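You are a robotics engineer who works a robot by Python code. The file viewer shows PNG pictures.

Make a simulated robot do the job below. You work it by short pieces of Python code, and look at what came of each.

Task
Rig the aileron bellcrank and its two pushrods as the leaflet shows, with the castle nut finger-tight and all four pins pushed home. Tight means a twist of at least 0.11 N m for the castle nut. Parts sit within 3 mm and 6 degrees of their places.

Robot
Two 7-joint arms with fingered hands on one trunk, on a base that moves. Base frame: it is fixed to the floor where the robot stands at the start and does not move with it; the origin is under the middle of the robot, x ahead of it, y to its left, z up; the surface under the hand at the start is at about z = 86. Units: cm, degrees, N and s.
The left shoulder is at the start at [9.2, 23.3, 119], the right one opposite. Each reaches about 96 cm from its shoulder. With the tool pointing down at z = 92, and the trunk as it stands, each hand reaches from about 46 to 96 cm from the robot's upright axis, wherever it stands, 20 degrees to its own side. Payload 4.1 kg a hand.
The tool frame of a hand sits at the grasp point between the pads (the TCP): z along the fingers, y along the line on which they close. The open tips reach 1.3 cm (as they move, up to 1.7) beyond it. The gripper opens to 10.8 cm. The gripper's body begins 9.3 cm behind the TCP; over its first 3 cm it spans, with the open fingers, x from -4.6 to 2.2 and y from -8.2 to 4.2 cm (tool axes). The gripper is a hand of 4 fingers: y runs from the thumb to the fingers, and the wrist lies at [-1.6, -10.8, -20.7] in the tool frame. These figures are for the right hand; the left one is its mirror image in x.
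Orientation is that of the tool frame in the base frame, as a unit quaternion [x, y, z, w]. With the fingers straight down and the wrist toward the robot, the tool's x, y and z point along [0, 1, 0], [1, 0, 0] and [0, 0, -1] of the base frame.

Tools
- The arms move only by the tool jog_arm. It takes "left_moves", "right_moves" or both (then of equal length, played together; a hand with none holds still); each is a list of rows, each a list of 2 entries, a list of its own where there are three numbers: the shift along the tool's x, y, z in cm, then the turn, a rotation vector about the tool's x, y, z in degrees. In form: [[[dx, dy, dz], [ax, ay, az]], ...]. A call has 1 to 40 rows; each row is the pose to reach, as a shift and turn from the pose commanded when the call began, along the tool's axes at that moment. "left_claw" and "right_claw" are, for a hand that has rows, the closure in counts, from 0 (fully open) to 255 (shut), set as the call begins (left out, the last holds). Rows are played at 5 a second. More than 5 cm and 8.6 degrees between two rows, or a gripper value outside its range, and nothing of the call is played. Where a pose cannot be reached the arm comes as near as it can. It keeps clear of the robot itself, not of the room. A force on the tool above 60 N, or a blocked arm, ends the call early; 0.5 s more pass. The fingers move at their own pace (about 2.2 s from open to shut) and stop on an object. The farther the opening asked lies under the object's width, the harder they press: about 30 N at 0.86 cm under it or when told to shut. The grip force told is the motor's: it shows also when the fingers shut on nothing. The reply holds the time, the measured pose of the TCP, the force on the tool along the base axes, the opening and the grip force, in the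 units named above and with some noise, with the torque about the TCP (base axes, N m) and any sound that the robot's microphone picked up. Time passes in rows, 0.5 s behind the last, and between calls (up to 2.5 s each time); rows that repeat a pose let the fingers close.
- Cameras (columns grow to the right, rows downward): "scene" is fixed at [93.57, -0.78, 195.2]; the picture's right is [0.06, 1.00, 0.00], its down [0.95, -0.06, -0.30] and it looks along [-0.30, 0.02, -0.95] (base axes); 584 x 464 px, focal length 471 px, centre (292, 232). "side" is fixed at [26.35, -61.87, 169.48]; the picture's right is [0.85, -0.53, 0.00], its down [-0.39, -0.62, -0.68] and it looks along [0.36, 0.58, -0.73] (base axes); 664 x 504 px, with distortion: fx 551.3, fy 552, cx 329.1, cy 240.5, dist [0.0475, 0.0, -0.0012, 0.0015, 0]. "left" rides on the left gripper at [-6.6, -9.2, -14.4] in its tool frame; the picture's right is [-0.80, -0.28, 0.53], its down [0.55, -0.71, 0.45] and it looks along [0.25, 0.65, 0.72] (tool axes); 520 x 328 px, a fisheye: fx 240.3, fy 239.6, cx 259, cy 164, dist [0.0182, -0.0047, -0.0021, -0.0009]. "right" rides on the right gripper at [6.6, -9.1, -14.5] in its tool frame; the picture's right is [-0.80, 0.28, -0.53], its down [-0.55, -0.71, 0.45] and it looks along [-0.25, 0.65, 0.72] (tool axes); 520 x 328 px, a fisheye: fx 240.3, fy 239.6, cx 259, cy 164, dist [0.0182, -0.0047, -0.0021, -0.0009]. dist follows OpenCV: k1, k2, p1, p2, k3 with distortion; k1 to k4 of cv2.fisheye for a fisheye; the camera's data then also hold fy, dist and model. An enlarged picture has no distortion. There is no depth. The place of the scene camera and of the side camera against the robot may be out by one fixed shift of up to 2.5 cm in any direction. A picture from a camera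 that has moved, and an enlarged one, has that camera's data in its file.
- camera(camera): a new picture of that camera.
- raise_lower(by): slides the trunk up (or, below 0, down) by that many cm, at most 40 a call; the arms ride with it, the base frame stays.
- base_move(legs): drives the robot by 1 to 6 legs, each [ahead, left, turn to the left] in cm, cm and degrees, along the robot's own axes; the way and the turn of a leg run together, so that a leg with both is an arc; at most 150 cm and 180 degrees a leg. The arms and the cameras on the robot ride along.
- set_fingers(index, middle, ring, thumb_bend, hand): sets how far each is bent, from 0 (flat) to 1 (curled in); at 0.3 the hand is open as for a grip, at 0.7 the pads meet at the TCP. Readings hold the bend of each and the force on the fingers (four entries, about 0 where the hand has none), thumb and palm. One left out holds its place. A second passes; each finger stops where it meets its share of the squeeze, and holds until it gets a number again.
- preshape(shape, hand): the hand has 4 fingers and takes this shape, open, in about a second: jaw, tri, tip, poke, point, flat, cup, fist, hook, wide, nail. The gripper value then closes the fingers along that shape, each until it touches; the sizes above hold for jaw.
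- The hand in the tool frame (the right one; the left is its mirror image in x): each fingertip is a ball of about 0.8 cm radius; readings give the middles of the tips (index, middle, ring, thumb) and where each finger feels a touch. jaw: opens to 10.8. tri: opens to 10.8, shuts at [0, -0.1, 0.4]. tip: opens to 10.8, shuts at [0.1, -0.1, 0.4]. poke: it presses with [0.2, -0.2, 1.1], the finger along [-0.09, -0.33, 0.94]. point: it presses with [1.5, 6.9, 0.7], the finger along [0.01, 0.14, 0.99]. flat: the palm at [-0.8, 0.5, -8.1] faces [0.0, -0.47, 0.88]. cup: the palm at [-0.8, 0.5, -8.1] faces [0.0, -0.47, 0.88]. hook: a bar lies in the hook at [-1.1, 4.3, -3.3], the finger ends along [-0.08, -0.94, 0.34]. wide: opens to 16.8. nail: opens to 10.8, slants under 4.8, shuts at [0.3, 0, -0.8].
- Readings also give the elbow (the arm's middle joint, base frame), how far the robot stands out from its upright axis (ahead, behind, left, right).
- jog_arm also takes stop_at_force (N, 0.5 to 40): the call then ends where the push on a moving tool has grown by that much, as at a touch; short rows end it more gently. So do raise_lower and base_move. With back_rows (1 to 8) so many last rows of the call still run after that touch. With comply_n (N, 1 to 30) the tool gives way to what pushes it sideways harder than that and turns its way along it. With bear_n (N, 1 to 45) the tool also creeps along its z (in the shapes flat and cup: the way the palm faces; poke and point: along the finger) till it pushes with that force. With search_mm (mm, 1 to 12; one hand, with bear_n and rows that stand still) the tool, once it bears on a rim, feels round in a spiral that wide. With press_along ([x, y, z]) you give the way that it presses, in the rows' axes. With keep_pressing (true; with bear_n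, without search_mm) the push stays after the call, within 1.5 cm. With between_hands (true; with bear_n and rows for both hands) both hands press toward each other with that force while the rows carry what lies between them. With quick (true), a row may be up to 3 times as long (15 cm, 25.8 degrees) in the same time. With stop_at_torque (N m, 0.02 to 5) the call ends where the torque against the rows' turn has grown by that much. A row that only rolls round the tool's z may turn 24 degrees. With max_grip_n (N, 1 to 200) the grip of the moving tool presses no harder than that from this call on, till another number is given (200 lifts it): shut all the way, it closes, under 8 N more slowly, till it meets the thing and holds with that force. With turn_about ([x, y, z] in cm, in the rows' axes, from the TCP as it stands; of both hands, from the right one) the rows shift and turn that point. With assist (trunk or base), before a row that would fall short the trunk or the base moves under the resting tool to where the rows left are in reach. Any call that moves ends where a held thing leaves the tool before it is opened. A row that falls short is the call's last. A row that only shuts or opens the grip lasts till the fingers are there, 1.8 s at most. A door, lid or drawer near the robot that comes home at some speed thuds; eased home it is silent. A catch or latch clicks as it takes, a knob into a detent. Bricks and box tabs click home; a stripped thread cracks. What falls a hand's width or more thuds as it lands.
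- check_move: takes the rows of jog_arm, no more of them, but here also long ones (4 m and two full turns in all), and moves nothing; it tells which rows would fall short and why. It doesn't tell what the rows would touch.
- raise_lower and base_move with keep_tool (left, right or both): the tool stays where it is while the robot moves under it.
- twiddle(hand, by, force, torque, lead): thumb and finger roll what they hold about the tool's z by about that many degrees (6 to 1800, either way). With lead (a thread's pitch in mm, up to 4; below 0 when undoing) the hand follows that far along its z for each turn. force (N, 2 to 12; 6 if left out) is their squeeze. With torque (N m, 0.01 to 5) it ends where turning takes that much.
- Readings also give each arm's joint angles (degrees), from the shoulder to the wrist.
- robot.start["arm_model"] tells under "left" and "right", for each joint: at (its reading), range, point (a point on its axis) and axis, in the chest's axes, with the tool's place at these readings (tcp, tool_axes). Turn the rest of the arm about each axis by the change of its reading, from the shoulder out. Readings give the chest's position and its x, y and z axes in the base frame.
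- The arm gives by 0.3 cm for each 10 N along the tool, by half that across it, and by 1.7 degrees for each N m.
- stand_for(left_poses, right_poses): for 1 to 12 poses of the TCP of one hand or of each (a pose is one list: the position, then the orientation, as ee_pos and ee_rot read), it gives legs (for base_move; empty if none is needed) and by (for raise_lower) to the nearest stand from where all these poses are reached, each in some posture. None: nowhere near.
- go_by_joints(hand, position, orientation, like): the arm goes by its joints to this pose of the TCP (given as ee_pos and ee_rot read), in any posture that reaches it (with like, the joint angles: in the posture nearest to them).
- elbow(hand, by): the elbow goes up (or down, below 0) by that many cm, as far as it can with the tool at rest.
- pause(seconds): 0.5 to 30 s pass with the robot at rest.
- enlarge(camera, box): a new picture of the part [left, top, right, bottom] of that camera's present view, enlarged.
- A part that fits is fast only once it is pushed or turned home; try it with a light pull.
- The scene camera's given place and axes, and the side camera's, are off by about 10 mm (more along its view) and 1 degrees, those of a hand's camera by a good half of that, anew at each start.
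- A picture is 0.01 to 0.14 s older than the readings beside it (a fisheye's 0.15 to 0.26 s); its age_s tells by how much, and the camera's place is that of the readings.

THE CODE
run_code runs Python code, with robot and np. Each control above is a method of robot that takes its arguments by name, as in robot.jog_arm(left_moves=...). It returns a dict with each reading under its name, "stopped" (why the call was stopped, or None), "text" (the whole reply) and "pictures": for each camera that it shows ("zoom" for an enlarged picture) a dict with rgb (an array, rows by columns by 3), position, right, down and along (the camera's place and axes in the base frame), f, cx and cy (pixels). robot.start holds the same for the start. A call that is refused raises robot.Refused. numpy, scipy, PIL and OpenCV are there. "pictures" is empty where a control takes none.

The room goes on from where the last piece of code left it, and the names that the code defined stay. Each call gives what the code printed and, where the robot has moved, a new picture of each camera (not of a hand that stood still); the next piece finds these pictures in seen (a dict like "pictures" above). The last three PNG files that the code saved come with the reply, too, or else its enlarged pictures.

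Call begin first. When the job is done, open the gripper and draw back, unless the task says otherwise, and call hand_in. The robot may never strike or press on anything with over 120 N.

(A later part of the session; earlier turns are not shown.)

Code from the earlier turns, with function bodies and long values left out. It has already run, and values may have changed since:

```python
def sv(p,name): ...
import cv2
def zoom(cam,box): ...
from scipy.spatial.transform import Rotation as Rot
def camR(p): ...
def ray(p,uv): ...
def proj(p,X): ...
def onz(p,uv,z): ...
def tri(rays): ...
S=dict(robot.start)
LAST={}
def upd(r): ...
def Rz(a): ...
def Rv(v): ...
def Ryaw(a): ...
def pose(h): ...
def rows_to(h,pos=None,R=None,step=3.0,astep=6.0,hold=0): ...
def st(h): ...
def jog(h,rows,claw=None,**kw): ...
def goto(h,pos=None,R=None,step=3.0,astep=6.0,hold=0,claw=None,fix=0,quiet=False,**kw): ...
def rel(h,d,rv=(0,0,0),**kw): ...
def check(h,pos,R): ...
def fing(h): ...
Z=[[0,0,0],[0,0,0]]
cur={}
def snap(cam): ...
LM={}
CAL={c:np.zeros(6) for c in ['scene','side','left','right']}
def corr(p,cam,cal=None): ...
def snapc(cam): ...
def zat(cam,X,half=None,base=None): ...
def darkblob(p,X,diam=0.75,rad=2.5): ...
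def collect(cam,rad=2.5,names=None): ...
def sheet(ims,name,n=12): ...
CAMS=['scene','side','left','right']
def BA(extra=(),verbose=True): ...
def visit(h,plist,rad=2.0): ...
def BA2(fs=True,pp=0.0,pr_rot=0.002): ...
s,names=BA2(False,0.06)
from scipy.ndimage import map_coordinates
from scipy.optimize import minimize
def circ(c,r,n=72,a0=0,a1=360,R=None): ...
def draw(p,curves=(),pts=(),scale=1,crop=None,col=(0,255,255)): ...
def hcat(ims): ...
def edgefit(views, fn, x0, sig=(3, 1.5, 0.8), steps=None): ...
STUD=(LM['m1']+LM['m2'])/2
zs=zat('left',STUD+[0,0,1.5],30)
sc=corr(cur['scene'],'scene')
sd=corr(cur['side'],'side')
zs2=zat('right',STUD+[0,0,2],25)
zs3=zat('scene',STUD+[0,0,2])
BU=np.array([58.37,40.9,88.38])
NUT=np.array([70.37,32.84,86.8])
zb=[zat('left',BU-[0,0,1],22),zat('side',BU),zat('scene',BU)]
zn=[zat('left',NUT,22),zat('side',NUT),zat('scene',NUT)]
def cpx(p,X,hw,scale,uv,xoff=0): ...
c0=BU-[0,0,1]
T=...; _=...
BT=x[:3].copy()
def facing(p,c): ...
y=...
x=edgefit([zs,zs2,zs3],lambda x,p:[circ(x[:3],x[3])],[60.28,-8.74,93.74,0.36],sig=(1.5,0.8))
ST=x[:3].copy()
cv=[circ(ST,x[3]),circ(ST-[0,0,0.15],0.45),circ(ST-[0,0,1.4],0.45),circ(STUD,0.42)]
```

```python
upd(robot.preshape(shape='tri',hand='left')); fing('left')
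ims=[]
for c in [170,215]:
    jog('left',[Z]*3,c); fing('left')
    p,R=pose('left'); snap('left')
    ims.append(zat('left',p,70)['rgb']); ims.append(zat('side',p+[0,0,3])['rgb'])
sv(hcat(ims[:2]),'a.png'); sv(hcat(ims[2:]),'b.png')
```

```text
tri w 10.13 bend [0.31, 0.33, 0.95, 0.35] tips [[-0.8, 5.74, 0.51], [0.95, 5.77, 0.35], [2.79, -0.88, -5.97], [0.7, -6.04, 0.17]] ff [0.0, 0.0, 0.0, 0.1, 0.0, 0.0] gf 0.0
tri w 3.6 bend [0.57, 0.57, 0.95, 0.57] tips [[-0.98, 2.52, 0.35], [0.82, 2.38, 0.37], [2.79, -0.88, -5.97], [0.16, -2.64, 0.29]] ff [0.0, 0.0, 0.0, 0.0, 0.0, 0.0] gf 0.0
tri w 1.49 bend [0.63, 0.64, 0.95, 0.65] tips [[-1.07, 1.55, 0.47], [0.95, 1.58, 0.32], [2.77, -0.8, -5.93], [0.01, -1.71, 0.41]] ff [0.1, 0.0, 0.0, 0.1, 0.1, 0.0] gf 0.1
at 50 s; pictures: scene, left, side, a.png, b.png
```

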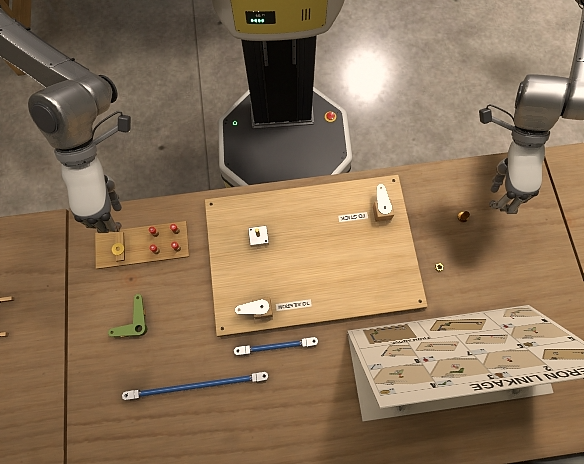

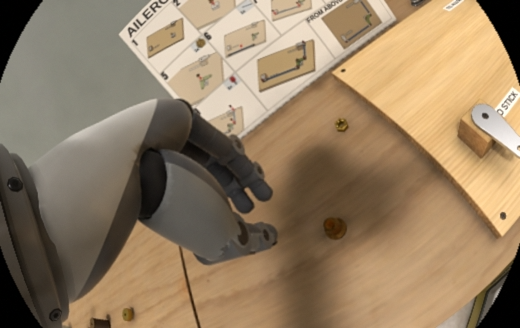

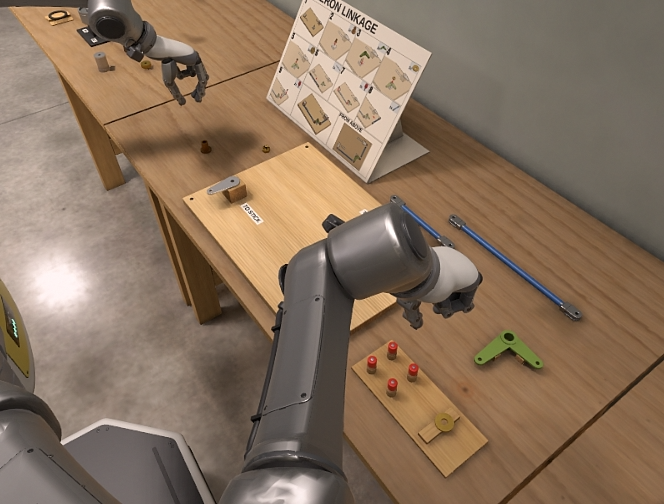

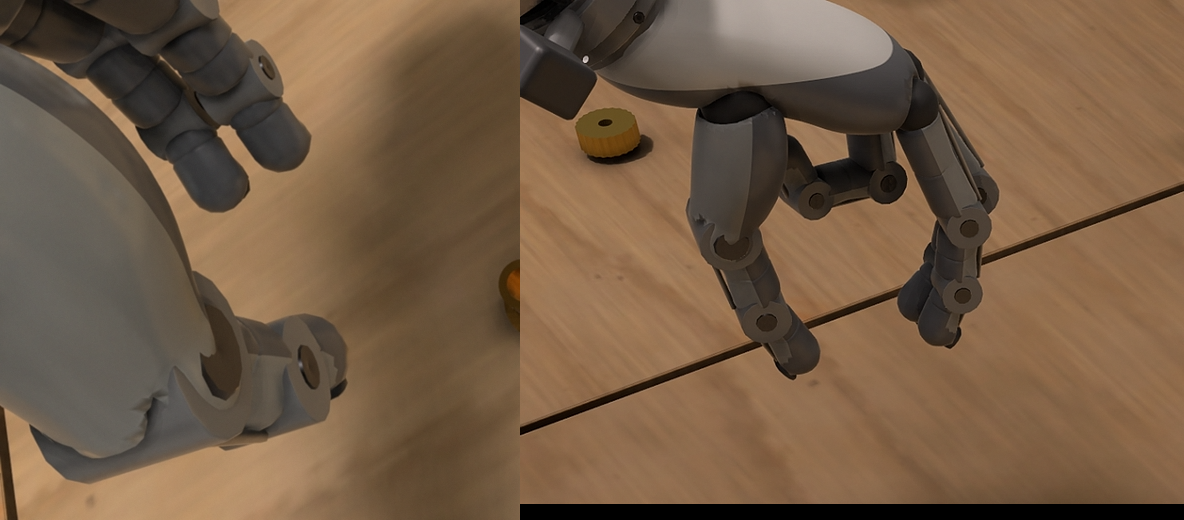

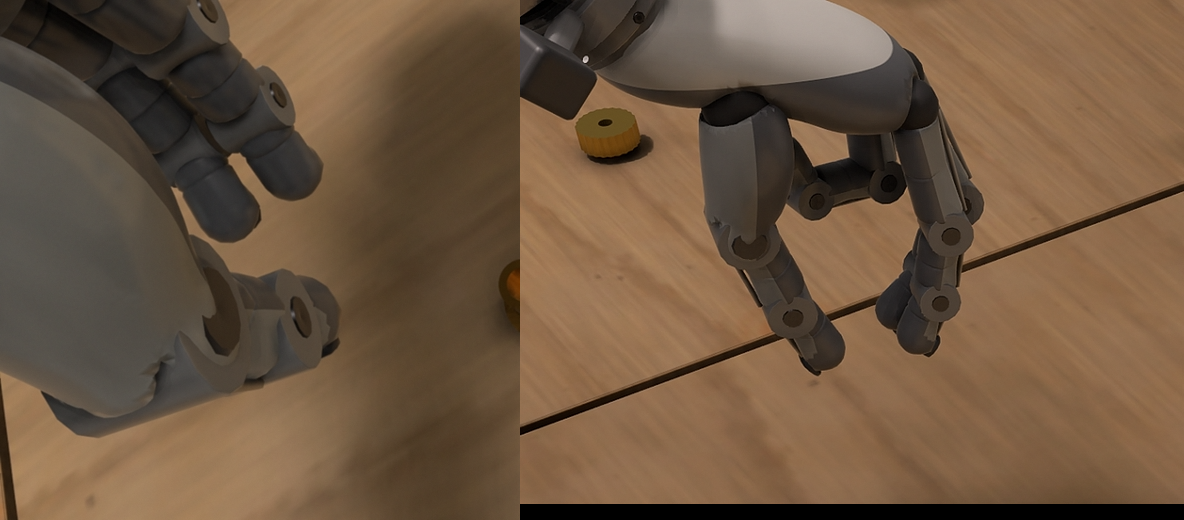

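```python
TZ=85.93
def tcp_for(h,X,R,off): return np.array(X,float)-R@np.array(off,float)
R=Ryaw(0)
G=tcp_for('left',[BT[0],BT[1],87.68],R,[-0.03,0.08,0.4])
goto('left',G+[0,0,4],R,claw=180,fix=1)
goto('left',G,R,step=1.0,stop_at_force=5,hold=1)
goto('left',G,R,hold=1,stop_at_force=5)
fing('left'); snap('left')
def tips(h):
    p,R=pose(h); return np.array(S[h+'_fingertips'])@R.T+p
print(tips('left'))
z1=zat('left',BT,45); z2=zat('side',BT)
cv=[circ(BT,0.8)]
sv(hcat([draw(z1,cv,tips('left')[[0,1,3]]),draw(z2,cv,tips('left')[[0,1,3]],crop=(BT,130),scale=2)]),'a.png')
```

```text
left t=51.4 p [58.42 41.06 92.15] yaw 0.2 z [0.006, 0.006, -1.0] F [-0.2, -0.1, 0.1] T [0.01, -0.03, 0.0] w 3.04 gf 0.1 stop: None
left t=53.4 p [58.35 40.95 88.16] yaw -0.3 z [0.003, 0.003, -1.0] F [-0.6, -0.2, 0.1] T [0.02, -0.01, 0.03] w 3.04 gf 0.1 stop: None
left t=54.0 p [58.32 40.97 88.15] yaw 0.2 z [-0.006, -0.006, -1.0] F [-0.4, -0.7, -0.3] T [-0.01, -0.01, -0.02] w 3.04 gf 0.0 stop: None
tri w 3.04 bend [0.58, 0.58, 0.95, 0.59] tips [[-0.96, 2.36, 0.45], [0.86, 2.45, 0.43], [2.77, -0.8, -5.93], [0.25, -2.42, 0.26]] ff [0.0, 0.0, 0.0, 0.1, 0.0, 0.1] gf 0.0
[[60.68 40.01 87.69]
 [60.77 41.83 87.7 ]
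 [57.55 43.77 94.07]
 [55.9  41.21 87.9 ]]
at 54 s; pictures: scene, left, side, a.png
```

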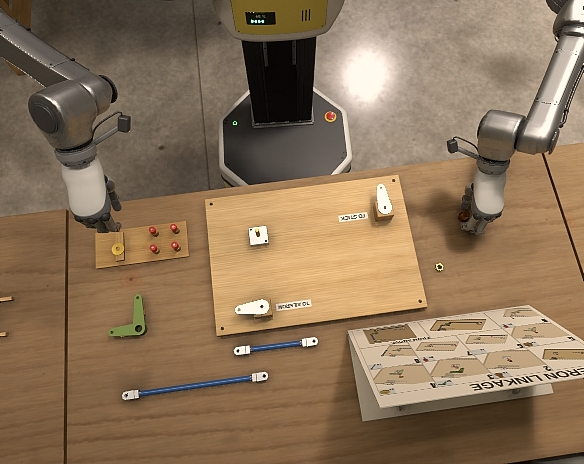

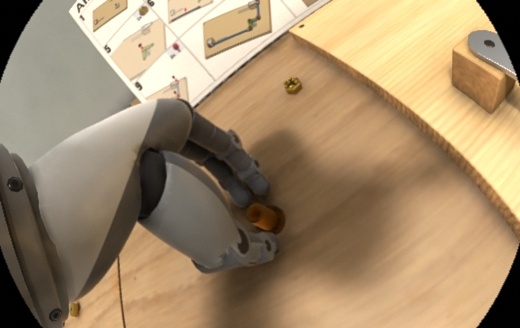

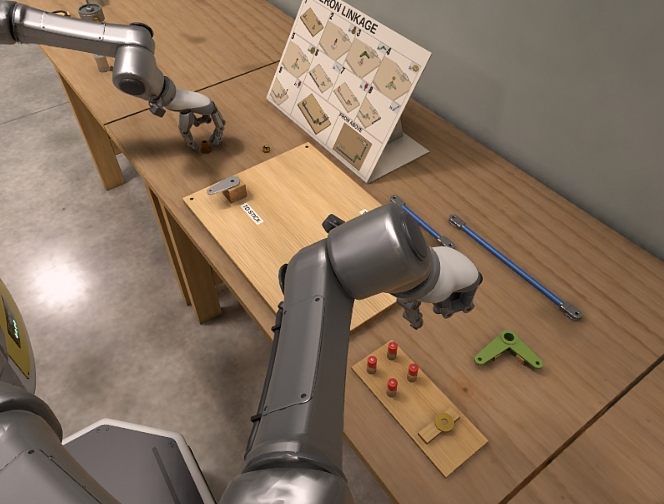

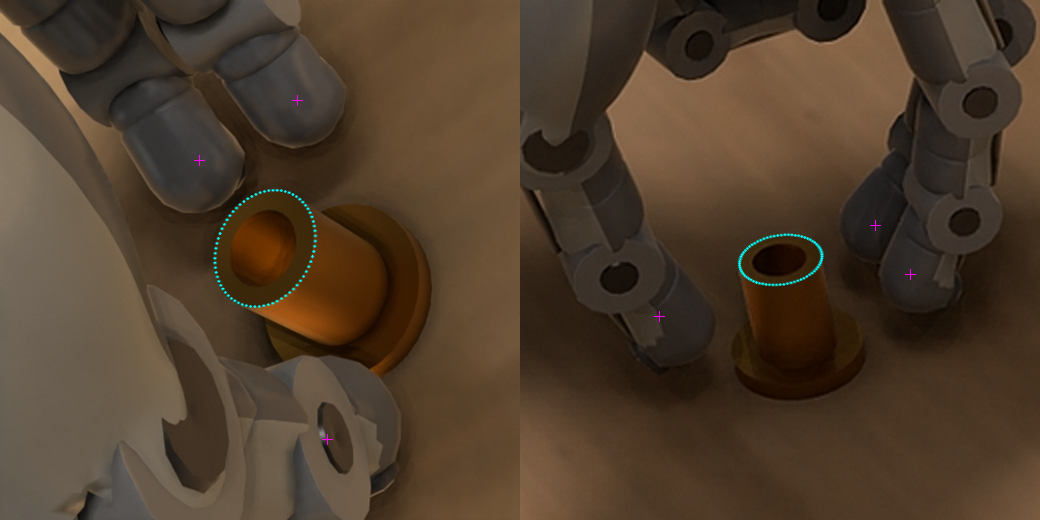

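```python
upd(robot.pause(seconds=0.5)); st('left')
jog('left',[Z]*6,255,max_grip_n=7); st('left'); fing('left')
jog('left',[Z]*3,255,max_grip_n=12); st('left'); fing('left')
print(LAST['text'])
snap('left'); z1=zat('left',BT,45); z2=zat('side',BT)
sv(hcat([draw(z1,cv,tips('left')[[0,1,3]]),draw(z2,cv,tips('left')[[0,1,3]],crop=(BT,130),scale=2)]),'a.png')
```

```text
left t=54.5 p [58.31 40.97 88.16] yaw 0.2 z [-0.006, -0.006, -1.0] F [0.3, -0.2, 0.3] T [0.02, 0.01, -0.01] w 3.04 gf 0.0 stop: None
left t=57.2 p [58.31 40.96 88.17] yaw 0.2 z [-0.006, -0.006, -1.0] F [0.4, -0.8, 0.0] T [-0.02, 0.02, 0.01] w 0.67 gf 6.9 stop: None
tri w 0.67 bend [0.67, 0.69, 1.0, 0.66] tips [[-0.98, 0.88, 0.53], [1.02, 1.04, 0.32], [2.71, -0.48, -7.14], [-0.02, -1.38, 0.3]] ff [4.7, 2.0, 0.1, 0.1, 5.8, 0.0] gf 6.9
left t=58.3 p [58.31 40.97 88.17] yaw 0.2 z [-0.006, -0.006, -1.0] F [0.2, -0.3, 0.5] T [0.0, 0.02, 0.01] w 0.53 gf 12.0 stop: None
tri w 0.53 bend [0.68, 0.69, 1.0, 0.67] tips [[-1.06, 0.86, 0.47], [1.0, 0.87, 0.41], [2.71, -0.48, -7.14], [0.0, -1.16, 0.27]] ff [6.6, 4.7, 0.0, 0.1, 10.8, 0.0] gf 12.0
time: 58.3
left_ee_pos: [58.31, 40.97, 88.17]
left_ee_rot: [0.706, 0.708, -0.004, 0.0]
left_ft_force: [0.2, -0.3, 0.5]
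left_mean force: [-0.32, 0.17, 0.4]
left_wrist_torque: [0.0, 0.02, 0.01]
left_grip_width: 0.53
left_grasp_force: 12.0
left_shape: tri
left_bend: [0.68, 0.69, 1.0, 0.67]
left_finger forces: [6.6, 4.7, 0.0, 0.1, 10.8, 0.0]
left_fingertips: [[-1.06, 0.86, 0.47], [1.0, 0.87, 0.41], [2.71, -0.48, -7.14], [0.0, -1.16, 0.27]]
left_touch: [[-0.7, 0.51, 0.5], [0.59, 0.65, 0.42], -, [-0.05, -0.59, 0.33]]
left_joint angles: [48.7, 88.2, -59.0, 104.6, -112.4, 45.3, -139.6]
left_elbow: [21.03, 60.04, 119.27]
right_ee_pos: [59.99, -34.97, 107.92]
right_ee_rot: [0.705, 0.71, 0.0, -0.002]
right_ft_force: [0.0, 1.3, 0.3]
right_mean force: [0.05, 0.1, 0.24]
right_wrist_torque: [0.04, -0.01, 0.02]
right_grip_width: 2.23
right_grasp_force: 0.1
right_shape: tip
right_bend: [0.61, 0.93, 0.95, 0.62]
right_finger forces: [0.1, 0.1, 0.1, 0.1, 0.1, 0.0]
right_fingertips: [[0.0, 1.91, 0.35], [-1.02, -0.36, -5.15], [-2.66, -0.89, -5.94], [-0.16, -1.96, 0.31]]
right_joint angles: [90.3, 92.9, -84.2, 128.1, 71.4, -60.5, 63.2]
right_elbow: [21.9, -57.98, 129.84]
left joints allow a turn about the tool's z of: [10.0, -330.0]
trunk travel left (down, up): [-67.5, 26.5]
robot x, y, heading: [0.17, -0.04, 0.1]
stands out: [64.7, 28.9, 67.4, 65.9]
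chest position: [0.38, 0.03, 116.4]
chest axes: [[1.0, 0.0, -0.0033], [0.0, 1.0, -0.0003], [0.0033, 0.0003, 1.0]]
at 58 s; pictures: scene, left, side, a.png
```

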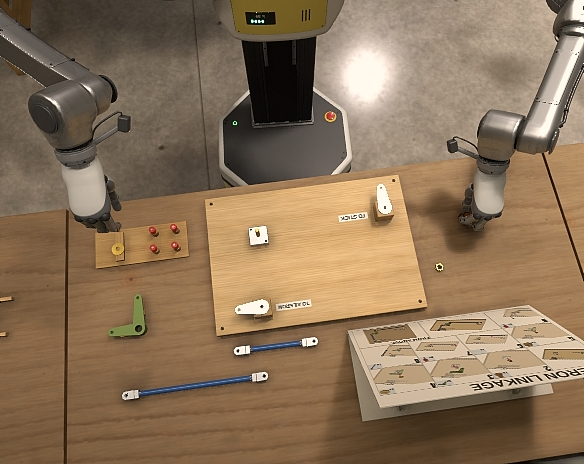

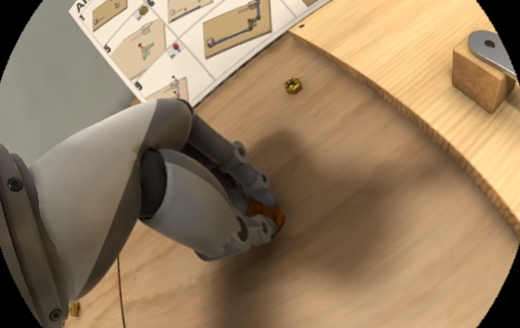

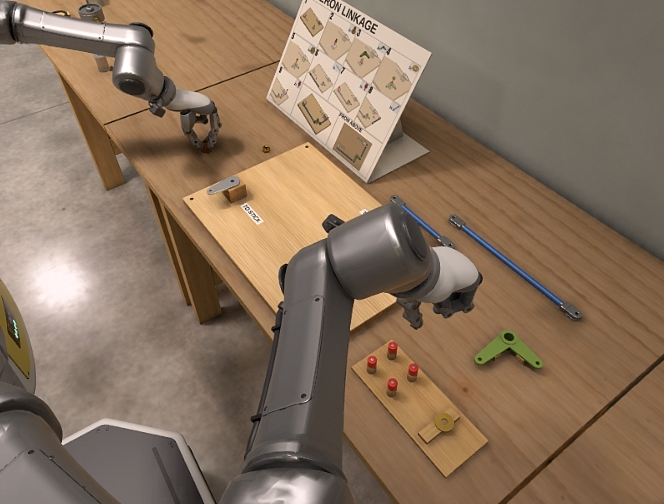

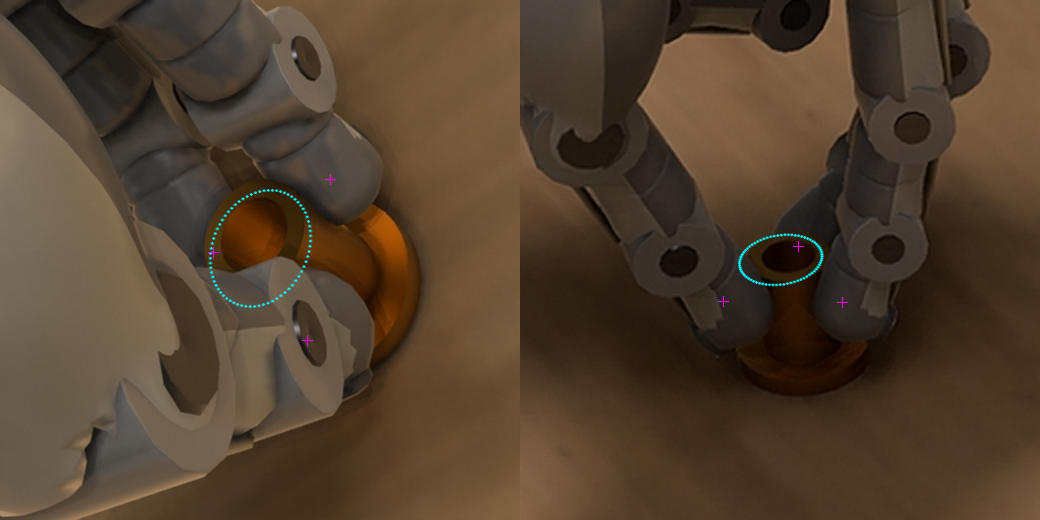

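```python
rel('left',[0,0,3],step=0.8)
rel('left',[0,0,9]); fing('left')
print(check('left',[60.3,-8.7,100],Ryaw(0))[:200])
goto('left',[60.3,-8.75,98],Ryaw(0),step=2.5); upd(robot.pause(seconds=0.5)); st('left'); fing('left'); print(S['left_joint angles'])
for c in CAMS: snap(c)
p,R=pose('left')
B=p+R@np.array([0,0.25,0.8])
V=[zat('left',B,40),zat('right',B,25),zat('side',B),zat('scene',B)]
sv(hcat([V[0]['rgb'],V[1]['rgb']]),'a.png'); sv(hcat([draw(v,crop=(B,130),scale=2) for v in V[2:]]),'b.png')
```

```text
left t=59.8 p [58.45 40.92 91.01] yaw 0.2 z [-0.006, -0.006, -1.0] F [0.4, -0.5, 0.3] T [-0.05, -0.02, 0.02] w 0.48 gf 12.0 stop: None
left t=61.0 p [ 58.43  41.11 100.13] yaw 0.2 z [-0.006, -0.006, -1.0] F [0.2, 0.5, -0.5] T [0.0, 0.03, 0.03] w 0.52 gf 11.9 stop: None
tri w 0.52 bend [0.67, 0.69, 1.0, 0.67] tips [[-1.07, 0.92, 0.5], [0.92, 1.04, 0.45], [2.71, -0.48, -7.14], [0.0, -1.16, 0.27]] ff [8.2, 5.7, 0.1, 0.0, 10.4, 0.0] gf 11.9
every row is in reach
left fingertips at the last pose, as now bent (base frame): [[61.2, -9.8, 99.3], [61.3, -7.9, 99.4], [59.8, -6.1, 106.9], [59.1, -8.8, 99.5]]
left t=66.3 p [60.57 -8.88 97.89] yaw 0.2 z [-0.003, 0.006, -1.0] F [0.4, -0.4, -0.2] T [-0.05, 0.0, 0.03] w 0.48 gf 11.6 stop: None
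left t=66.8 p [60.56 -8.89 97.89] yaw 0.2 z [-0.003, 0.006, -1.0] F [-1.1, 0.0, -0.7] T [-0.01, 0.0, -0.01] w 0.47 gf 11.9 stop: None
tri w 0.47 bend [0.68, 0.69, 1.0, 0.67] tips [[-1.06, 0.8, 0.49], [0.92, 1.04, 0.45], [2.71, -0.48, -7.14], [0.0, -1.16, 0.27]] ff [8.3, 5.4, 0.0, 0.0, 10.2, 0.0] gf 11.9
[84.9, 24.8, -63.6, 92.8, -129.3, 93.4, -100.4]
at 67 s; pictures: scene, left, side, a.png, b.png
```

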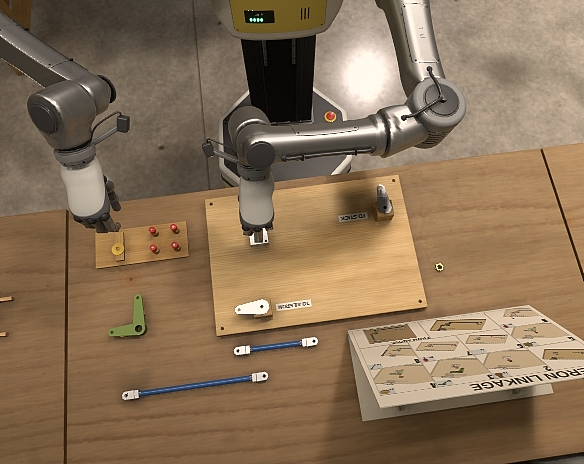

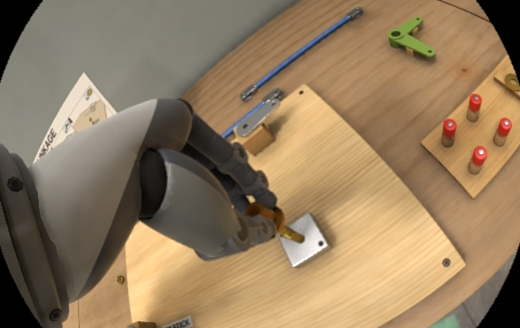

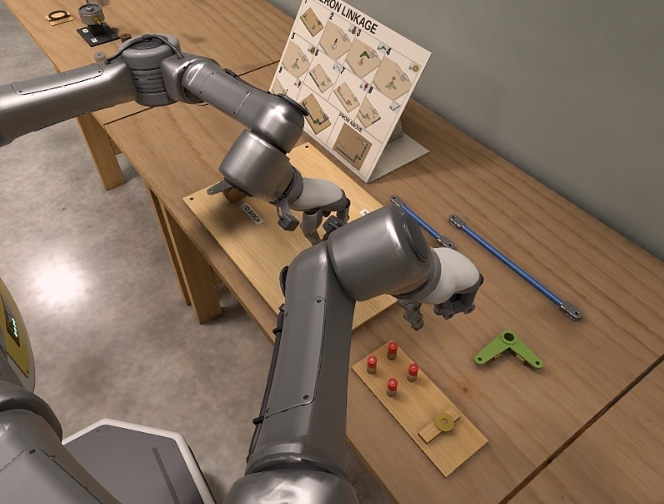

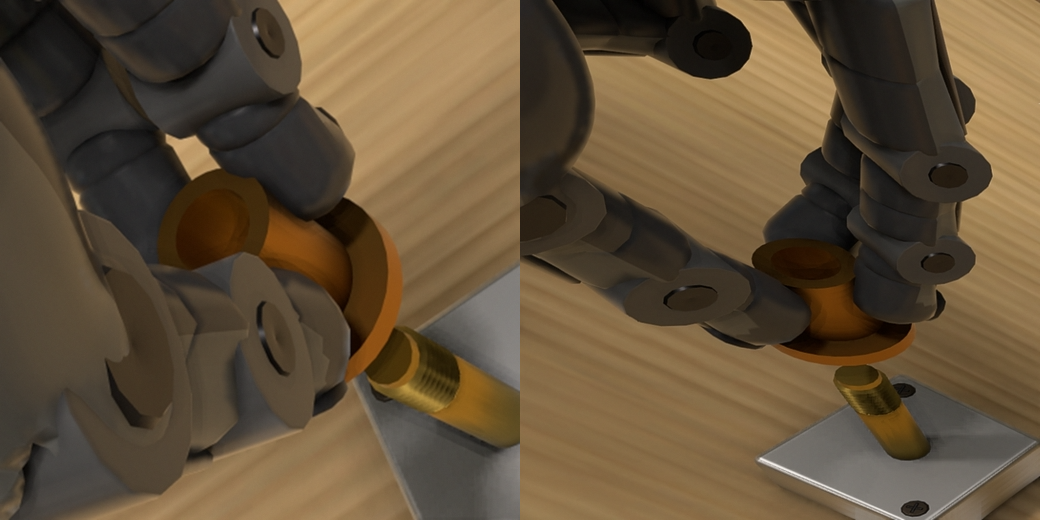

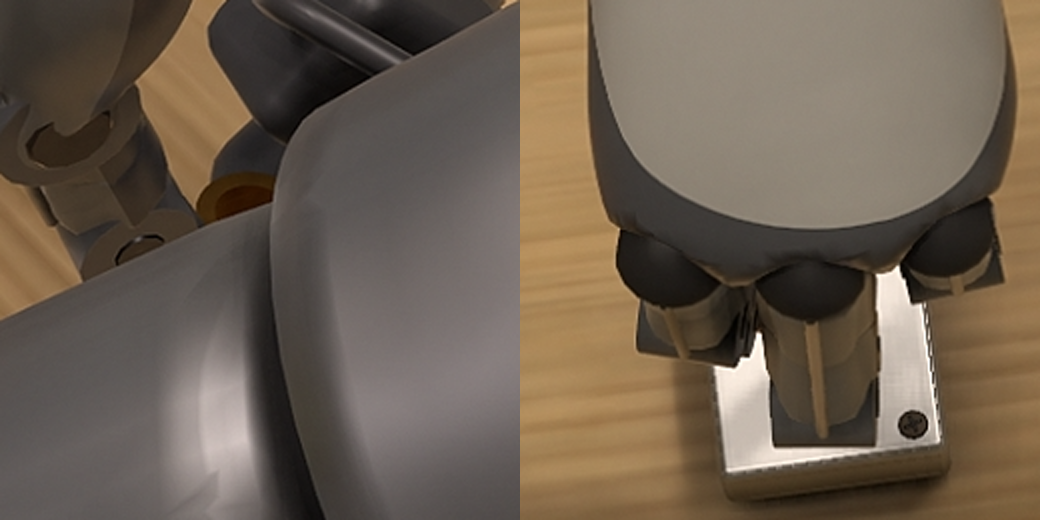

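```python
def reloc(p,X,uv):
    o,d=ray(p,uv); t=np.array(X)-o; t/=np.linalg.norm(t)
    ax=np.cross(d,t); Rm=Rot.from_rotvec(ax).as_matrix(); q=dict(p)
    for k in('right','down','along'): q[k]=Rm@np.array(p[k])
    return q
def reloc_circ(p,X,fn,sig=(2,1)):
    # fn(c)-> curves for a feature centred at c; shift it across the view
    o=p['position']; d=(X-o)/np.linalg.norm(X-o); a=np.cross(d,[0,0,1]);a/=np.linalg.norm(a); b=np.cross(d,a)
    x=edgefit([p],lambda x,p_:fn(X+a*x[0]+b*x[1]),[0,0],sig=sig)
    return reloc(p,X,proj(p,X+a*x[0]+b*x[1])),x
def studfn(p): 
    f=facing(p,ST)
    return lambda c:[circ(c,0.39),circ(c-[0,0,0.1],0.49,30,f-90,f+90),circ(c+[0,0,89.56-ST[2]],0.49,30,f-85,f+85)]
ST=np.array([60.295,-8.73,93.68])
W=[]
for v in V[:2]:
    q,x=reloc_circ(v,ST,studfn(v)); W.append(q); print(x)
def bushfn(x,p):
    Rb=Rv([x[3],x[4],0]); c=x[:3]; f=facing(p,c)
    return [circ(c,0.8,R=Rb),circ(c,0.53,R=Rb),circ(c-Rb[:,2]*2.04,1.3,50,f-30,f+110,R=Rb),circ(c-Rb[:,2]*2.44,1.3,40,f-20,f+80,R=Rb)]
x0=np.r_[p+R@np.array([0,0.25,-0.2]),0,0]
x=edgefit(W,bushfn,x0,steps=[.03,.03,.03,1,1]); print(x0,x, 'bottom',x[:3]-Rv([x[3],x[4],0])[:,2]*2.44)
sv(hcat([draw(w,bushfn(x,w)+studfn(w)(ST)) for w in W]),'a.png')
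```

```text
[-0.01 -0.02]
[-0.08  0.05]
[60.81 -8.89 98.09  0.    0.  ] [60.67 -8.89 98.13  1.61  2.99] bottom [60.54 -8.82 95.69]
at 67 s; pictures: a.png
```

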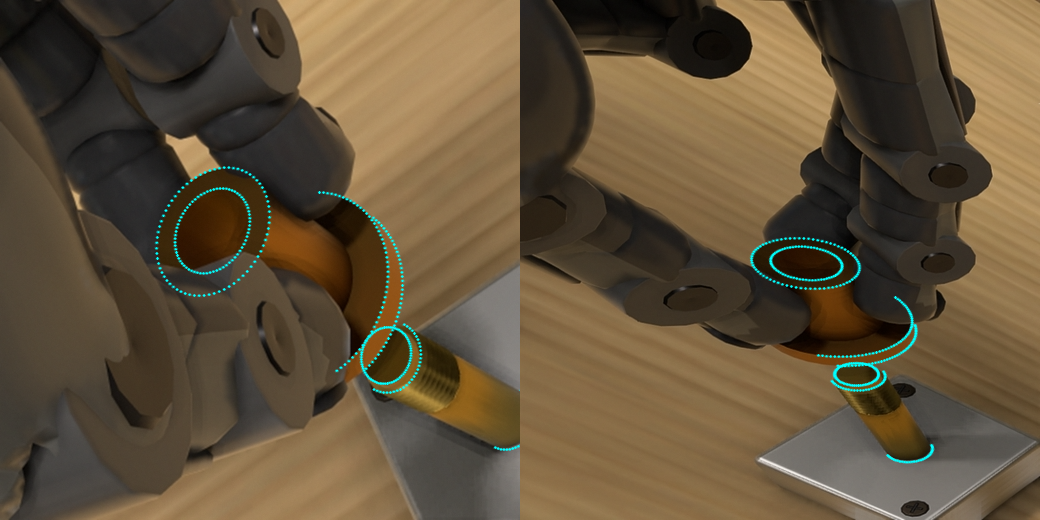

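```python
def settle(): upd(robot.pause(seconds=0.5))
def movepart(h,c,Rfix,ct,**kw):
    p,R=pose(h); return goto(h,np.array(ct)+Rfix@(p-np.array(c)),Rfix@R,**kw)
def totool(h,X): p,R=pose(h); return R.T@(np.array(X)-p)
def tobase(h,X): p,R=pose(h); return p+R@np.array(X)
Rb=Rv([x[3],x[4],0]); bot=x[:3]-Rb[:,2]*2.44
top_t=totool('left',x[:3])
movepart('left',bot,Rb.T,ST+[0,0,0.5],step=0.6,hold=1); settle(); st('left')
def meas_bush():
    global W,x
    snap('left'); c=tobase('left',top_t)
    V=[zat('left',c-[0,0,2],45),zat('right',c-[0,0,2],25)]
    m2fn=lambda c:[circ(c,0.25)]
    W=[]
    for v in V:
        q,d=reloc_circ(v,LM['m1'],m2fn); W.append(q); print(d)
    x=edgefit(W,bushfn,np.r_[c,0,0],steps=[.03,.03,.03,1,1]); Rb=Rv([x[3],x[4],0]); bot=x[:3]-Rb[:,2]*2.44
    print(c,x,'bottom',bot,'err',bot-ST)
    sv(hcat([draw(w,bushfn(x,w)+studfn(w)(ST)+m2fn(LM['m1'])) for w in W]),'a.png')
    return Rb,bot
Rb,bot=meas_bush()
```

```text
left t=68.1 p [60.14 -8.75 96.41] yaw 0.2 z [0.057, -0.025, -0.998] F [0.2, -0.6, 0.0] T [0.02, 0.0, -0.01] w 0.45 gf 11.5 stop: None
left t=68.6 p [60.14 -8.75 96.41] yaw 0.2 z [0.057, -0.025, -0.998] F [0.6, 0.0, -0.5] T [0.02, 0.0, -0.03] w 0.42 gf 11.7 stop: None
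[ 0.1  -0.03]
[-0.05  0.08]
[60.24 -8.74 96.66] [60.12 -8.92 96.77  0.27  1.41] bottom [60.06 -8.91 94.33] err [-0.23 -0.18  0.65]
at 69 s; pictures: scene, left, side, a.png
```

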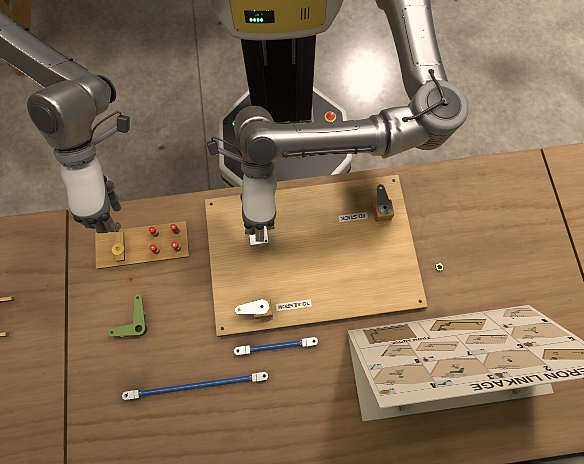

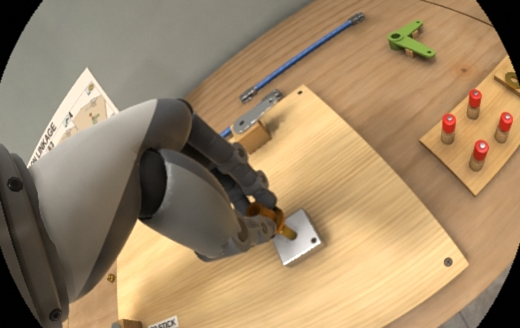

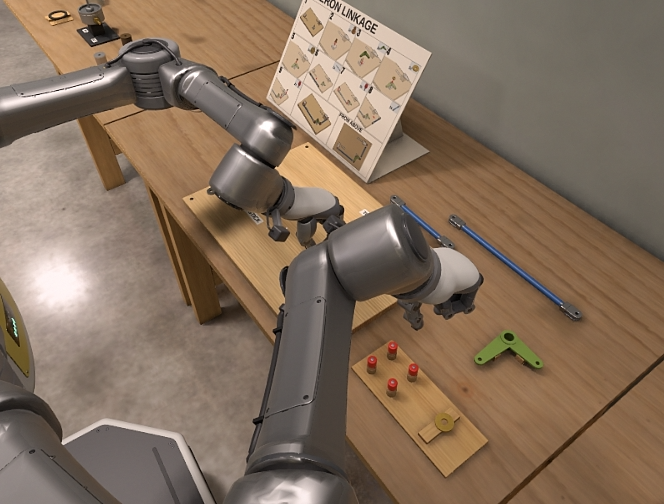

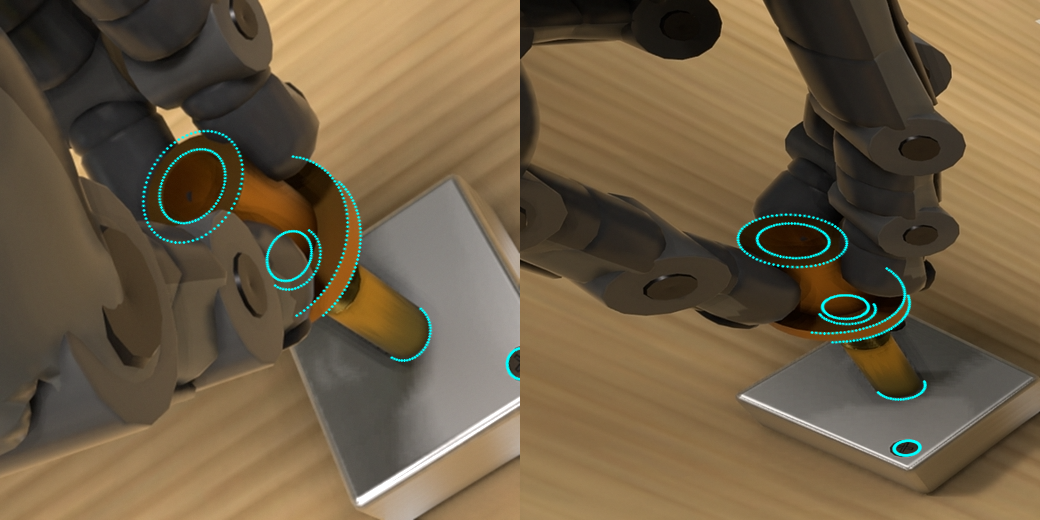

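```python
def basefn(p):
    f=facing(p,ST)
    return lambda c:[circ(c,0.49,40,f-85,f+85)]
SB=np.array([ST[0],ST[1],89.56])
c=tobase('left',top_t); print(top_t,c)
V=[zat('left',c-[0,0,3],50),zat('right',c-[0,0,3],25)]
W=[]
for v in V:
    f=facing(v,ST)
    def fn(cc): return [circ(cc,0.49,40,f-85,f+85),circ(cc+LM['m1']-SB,0.28)]
    q,d=reloc_circ(v,SB,fn); W.append(q); print(d)
for ws in [W[:1],W[1:],W]:
    x=edgefit(ws,lambda x,p:bushfn(np.r_[x[:2],c[2]-0.03,x[2:]],p),np.r_[c[:2],0,0],steps=[.03,.03,1,1]); x=np.r_[x[:2],c[2]-0.03,x[2:]]
    Rb=Rv([x[3],x[4],0]); bot=x[:3]-Rb[:,2]*2.44; print(x,bot-ST)
sv(hcat([draw(w,bushfn(x,w)+basefn(w)(SB)+[circ(LM['m1'],0.28)]) for w in W]),'a.png')
```

```text
[ 0.    0.11 -0.24] [60.24 -8.74 96.66]
[0.13 0.02]
[-0.08  0.08]
[60.2  -8.84 96.63  0.2   0.85] [-0.13 -0.11  0.51]
[60.2  -8.82 96.63 -0.48  0.81] [-0.13 -0.11  0.51]
[60.2  -8.83 96.63 -0.1   0.71] [-0.13 -0.11  0.51]
at 69 s; pictures: a.png
```

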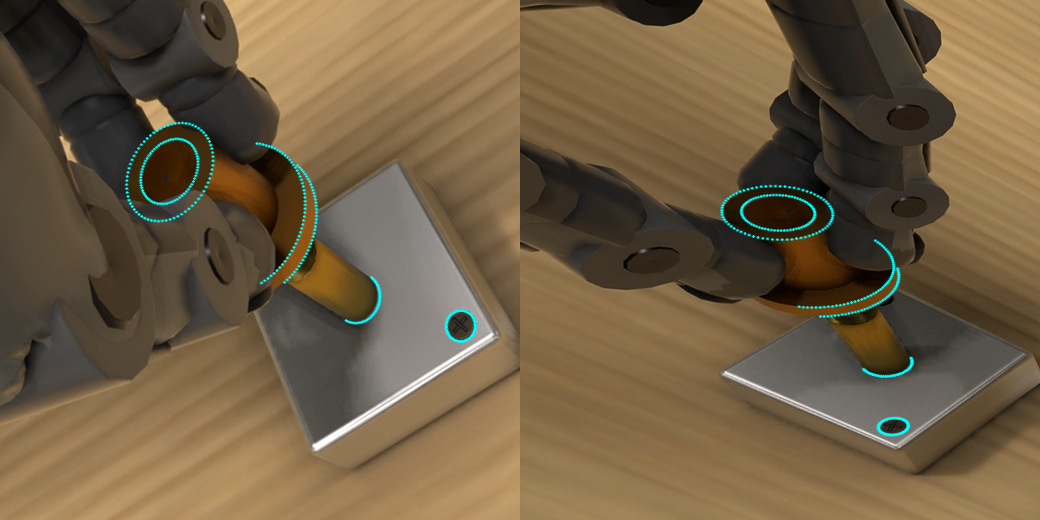

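```python
def relrows(h,d,n=1,hold=0,rv=(0,0,0)):
    p,R=pose(h); d=R.T@np.array(d,float); rv=R.T@np.array(rv,float)
    rows=[[list(map(float,d*i/n)),list(map(float,rv*i/n))] for i in range(1,n+1)]
    return rows+[rows[-1]]*hold
def nudge(h,d,n=1,hold=1,rv=(0,0,0),claw=None,**kw):
    r=jog(h,relrows(h,d,n,hold,rv),claw,**kw); st(h); return r
def meas_bush():
    snap('left'); c=tobase('left',top_t)
    V=[zat('left',c-[0,0,3],50),zat('right',c-[0,0,3],25)]; W=[]
    for v in V:
        f=facing(v,ST)
        def fn(cc): return [circ(cc,0.49,40,f-85,f+85),circ(cc+LM['m1']-SB,0.28)]
        q,d=reloc_circ(v,SB,fn); W.append(q); print(d)
    x=edgefit(W,lambda x,p:bushfn(np.r_[x[:2],c[2]-0.03,x[2:]],p),np.r_[c[:2],0,0],steps=[.03,.03,1,1]); x=np.r_[x[:2],c[2]-0.03,x[2:]]
    Rb=Rv([x[3],x[4],0]); bot=x[:3]-Rb[:,2]*2.44; print(x,bot-ST)
    sv(hcat([draw(w,bushfn(x,w)+basefn(w)(SB)+[circ(LM['m1'],0.28)]) for w in W]),'a.png')
    return bot-ST
nudge('left',[0.13,0.11,-0.15]); settle(); e=meas_bush()
if np.hypot(*e[:2])<0.08:
    nudge('left',[0,0,-1.6],n=10,stop_at_force=4); fing('left')
```

```text
left t=69.5 p [60.13 -8.74 96.14] yaw 0.2 z [0.057, -0.025, -0.998] F [0.3, 0.0, 0.3] T [-0.01, -0.01, -0.03] w 0.35 gf 12.0 stop: None
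[ 0.13 -0.11]
[-0.09  0.07]
[60.39 -8.64 96.36 -1.6  -1.43] [0.16 0.02 0.24]
at 70 s; pictures: scene, side, a.png
```

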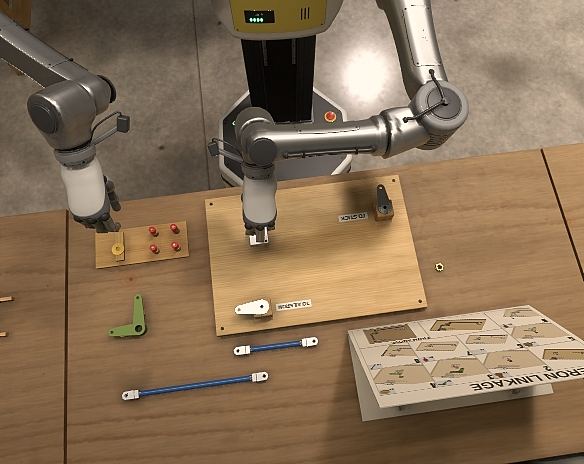

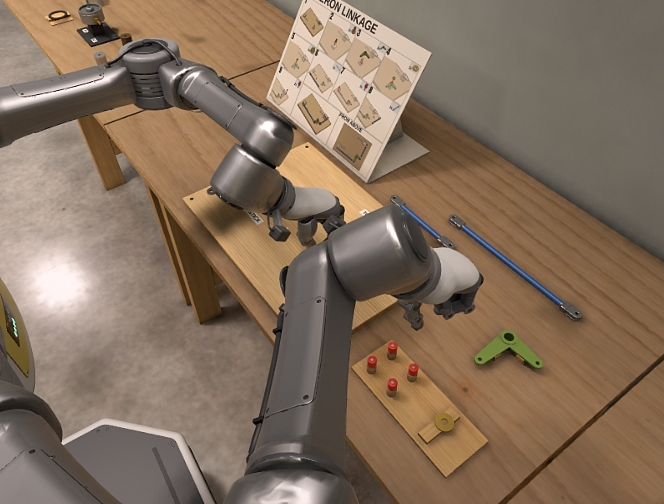

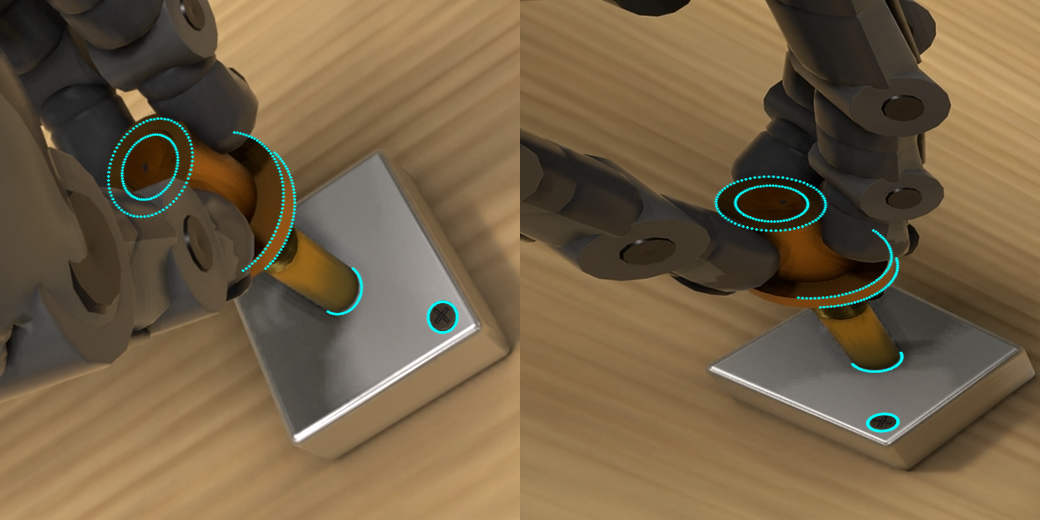

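```python
nudge('left',[-0.02,0,-1.6],n=10,stop_at_force=4); fing('left'); print(LAST['text'][-300:])
snap('left'); c=tobase('left',top_t)
sv(hcat([zat('left',c-[0,0,3],50)['rgb'],zat('right',c-[0,0,3],25)['rgb']]),'a.png')
```

```text
left t=72.7 p [60.13 -8.62 94.64] yaw 0.2 z [0.057, -0.025, -0.998] F [-0.5, -0.7, -0.2] T [-0.04, -0.03, -0.01] w 0.35 gf 12.0 stop: None
tri w 0.35 bend [0.68, 0.69, 1.0, 0.68] tips [[-1.06, 0.8, 0.49], [0.92, 1.04, 0.45], [2.71, -0.48, -7.14], [0.0, -1.16, 0.27]] ff [8.3, 5.7, 0.0, 0.0, 10.1, 0.0] gf 12.0
]
left joints allow a turn about the tool's z of: [60.0, -290.0]
trunk travel left (down, up): [-67.5, 26.5]
robot x, y, heading: [0.17, -0.04, 0.1]
stands out: [65.4, 28.9, 33.0, 66.2]
chest position: [0.43, -0.2, 116.71]
chest axes: [[1.0, 0.0, -0.0041], [0.0, 1.0, 0.0017], [0.0041, -0.0017, 1.0]]
at 73 s; pictures: scene, left, side, a.png
```

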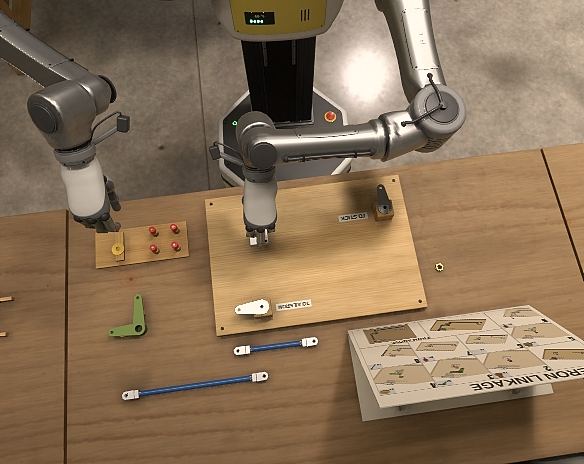

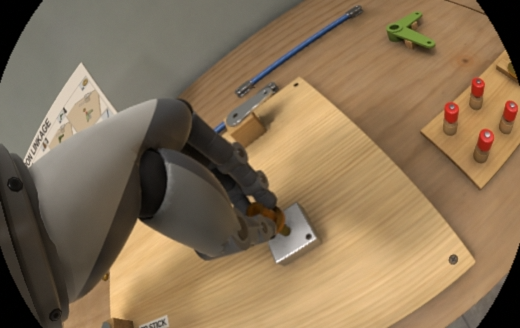

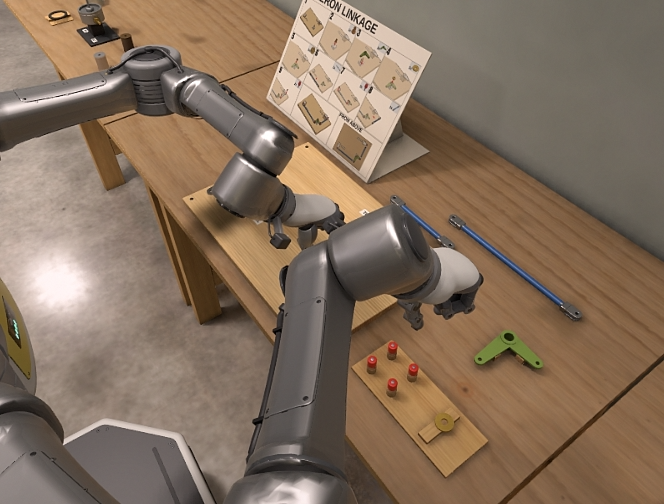

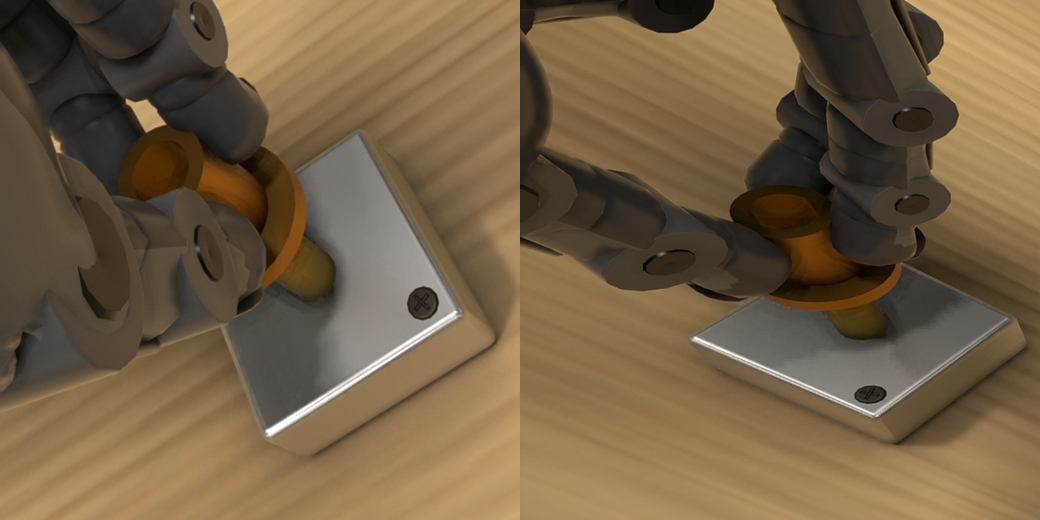

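```python
nudge('left',[0,0,-3.1],n=16,stop_at_force=4); fing('left')
settle(); st('left'); print(S.get('left_mean force'))
snap('left'); c=tobase('left',top_t)
sv(hcat([zat('left',c-[0,0,1],50)['rgb'],zat('right',c-[0,0,1],25)['rgb']]),'a.png')
```

```text
left t=76.7 p [60.12 -8.65 91.77] yaw 0.2 z [0.057, -0.025, -0.998] F [-0.8, 0.2, 1.1] T [-0.04, -0.04, -0.01] w 0.44 gf 11.7 stop: stopped in row 17 (left hand): the force on the tool changed by as much as was asked; the commanded pose now lies on the row's line, as far along as the tool got
tri w 0.44 bend [0.68, 0.69, 1.0, 0.67] tips [[-1.06, 0.8, 0.49], [0.92, 1.04, 0.45], [2.71, -0.48, -7.14], [0.0, -1.16, 0.27]] ff [8.4, 5.8, 0.1, 0.0, 10.0, 0.0] gf 11.7
left t=77.2 p [60.12 -8.65 91.78] yaw 0.2 z [0.057, -0.025, -0.998] F [0.4, 0.3, 1.3] T [0.03, -0.03, 0.02] w 0.43 gf 12.2 stop: None
[-0.05, -0.32, 1.2]
at 77 s; pictures: scene, left, side, a.png
```

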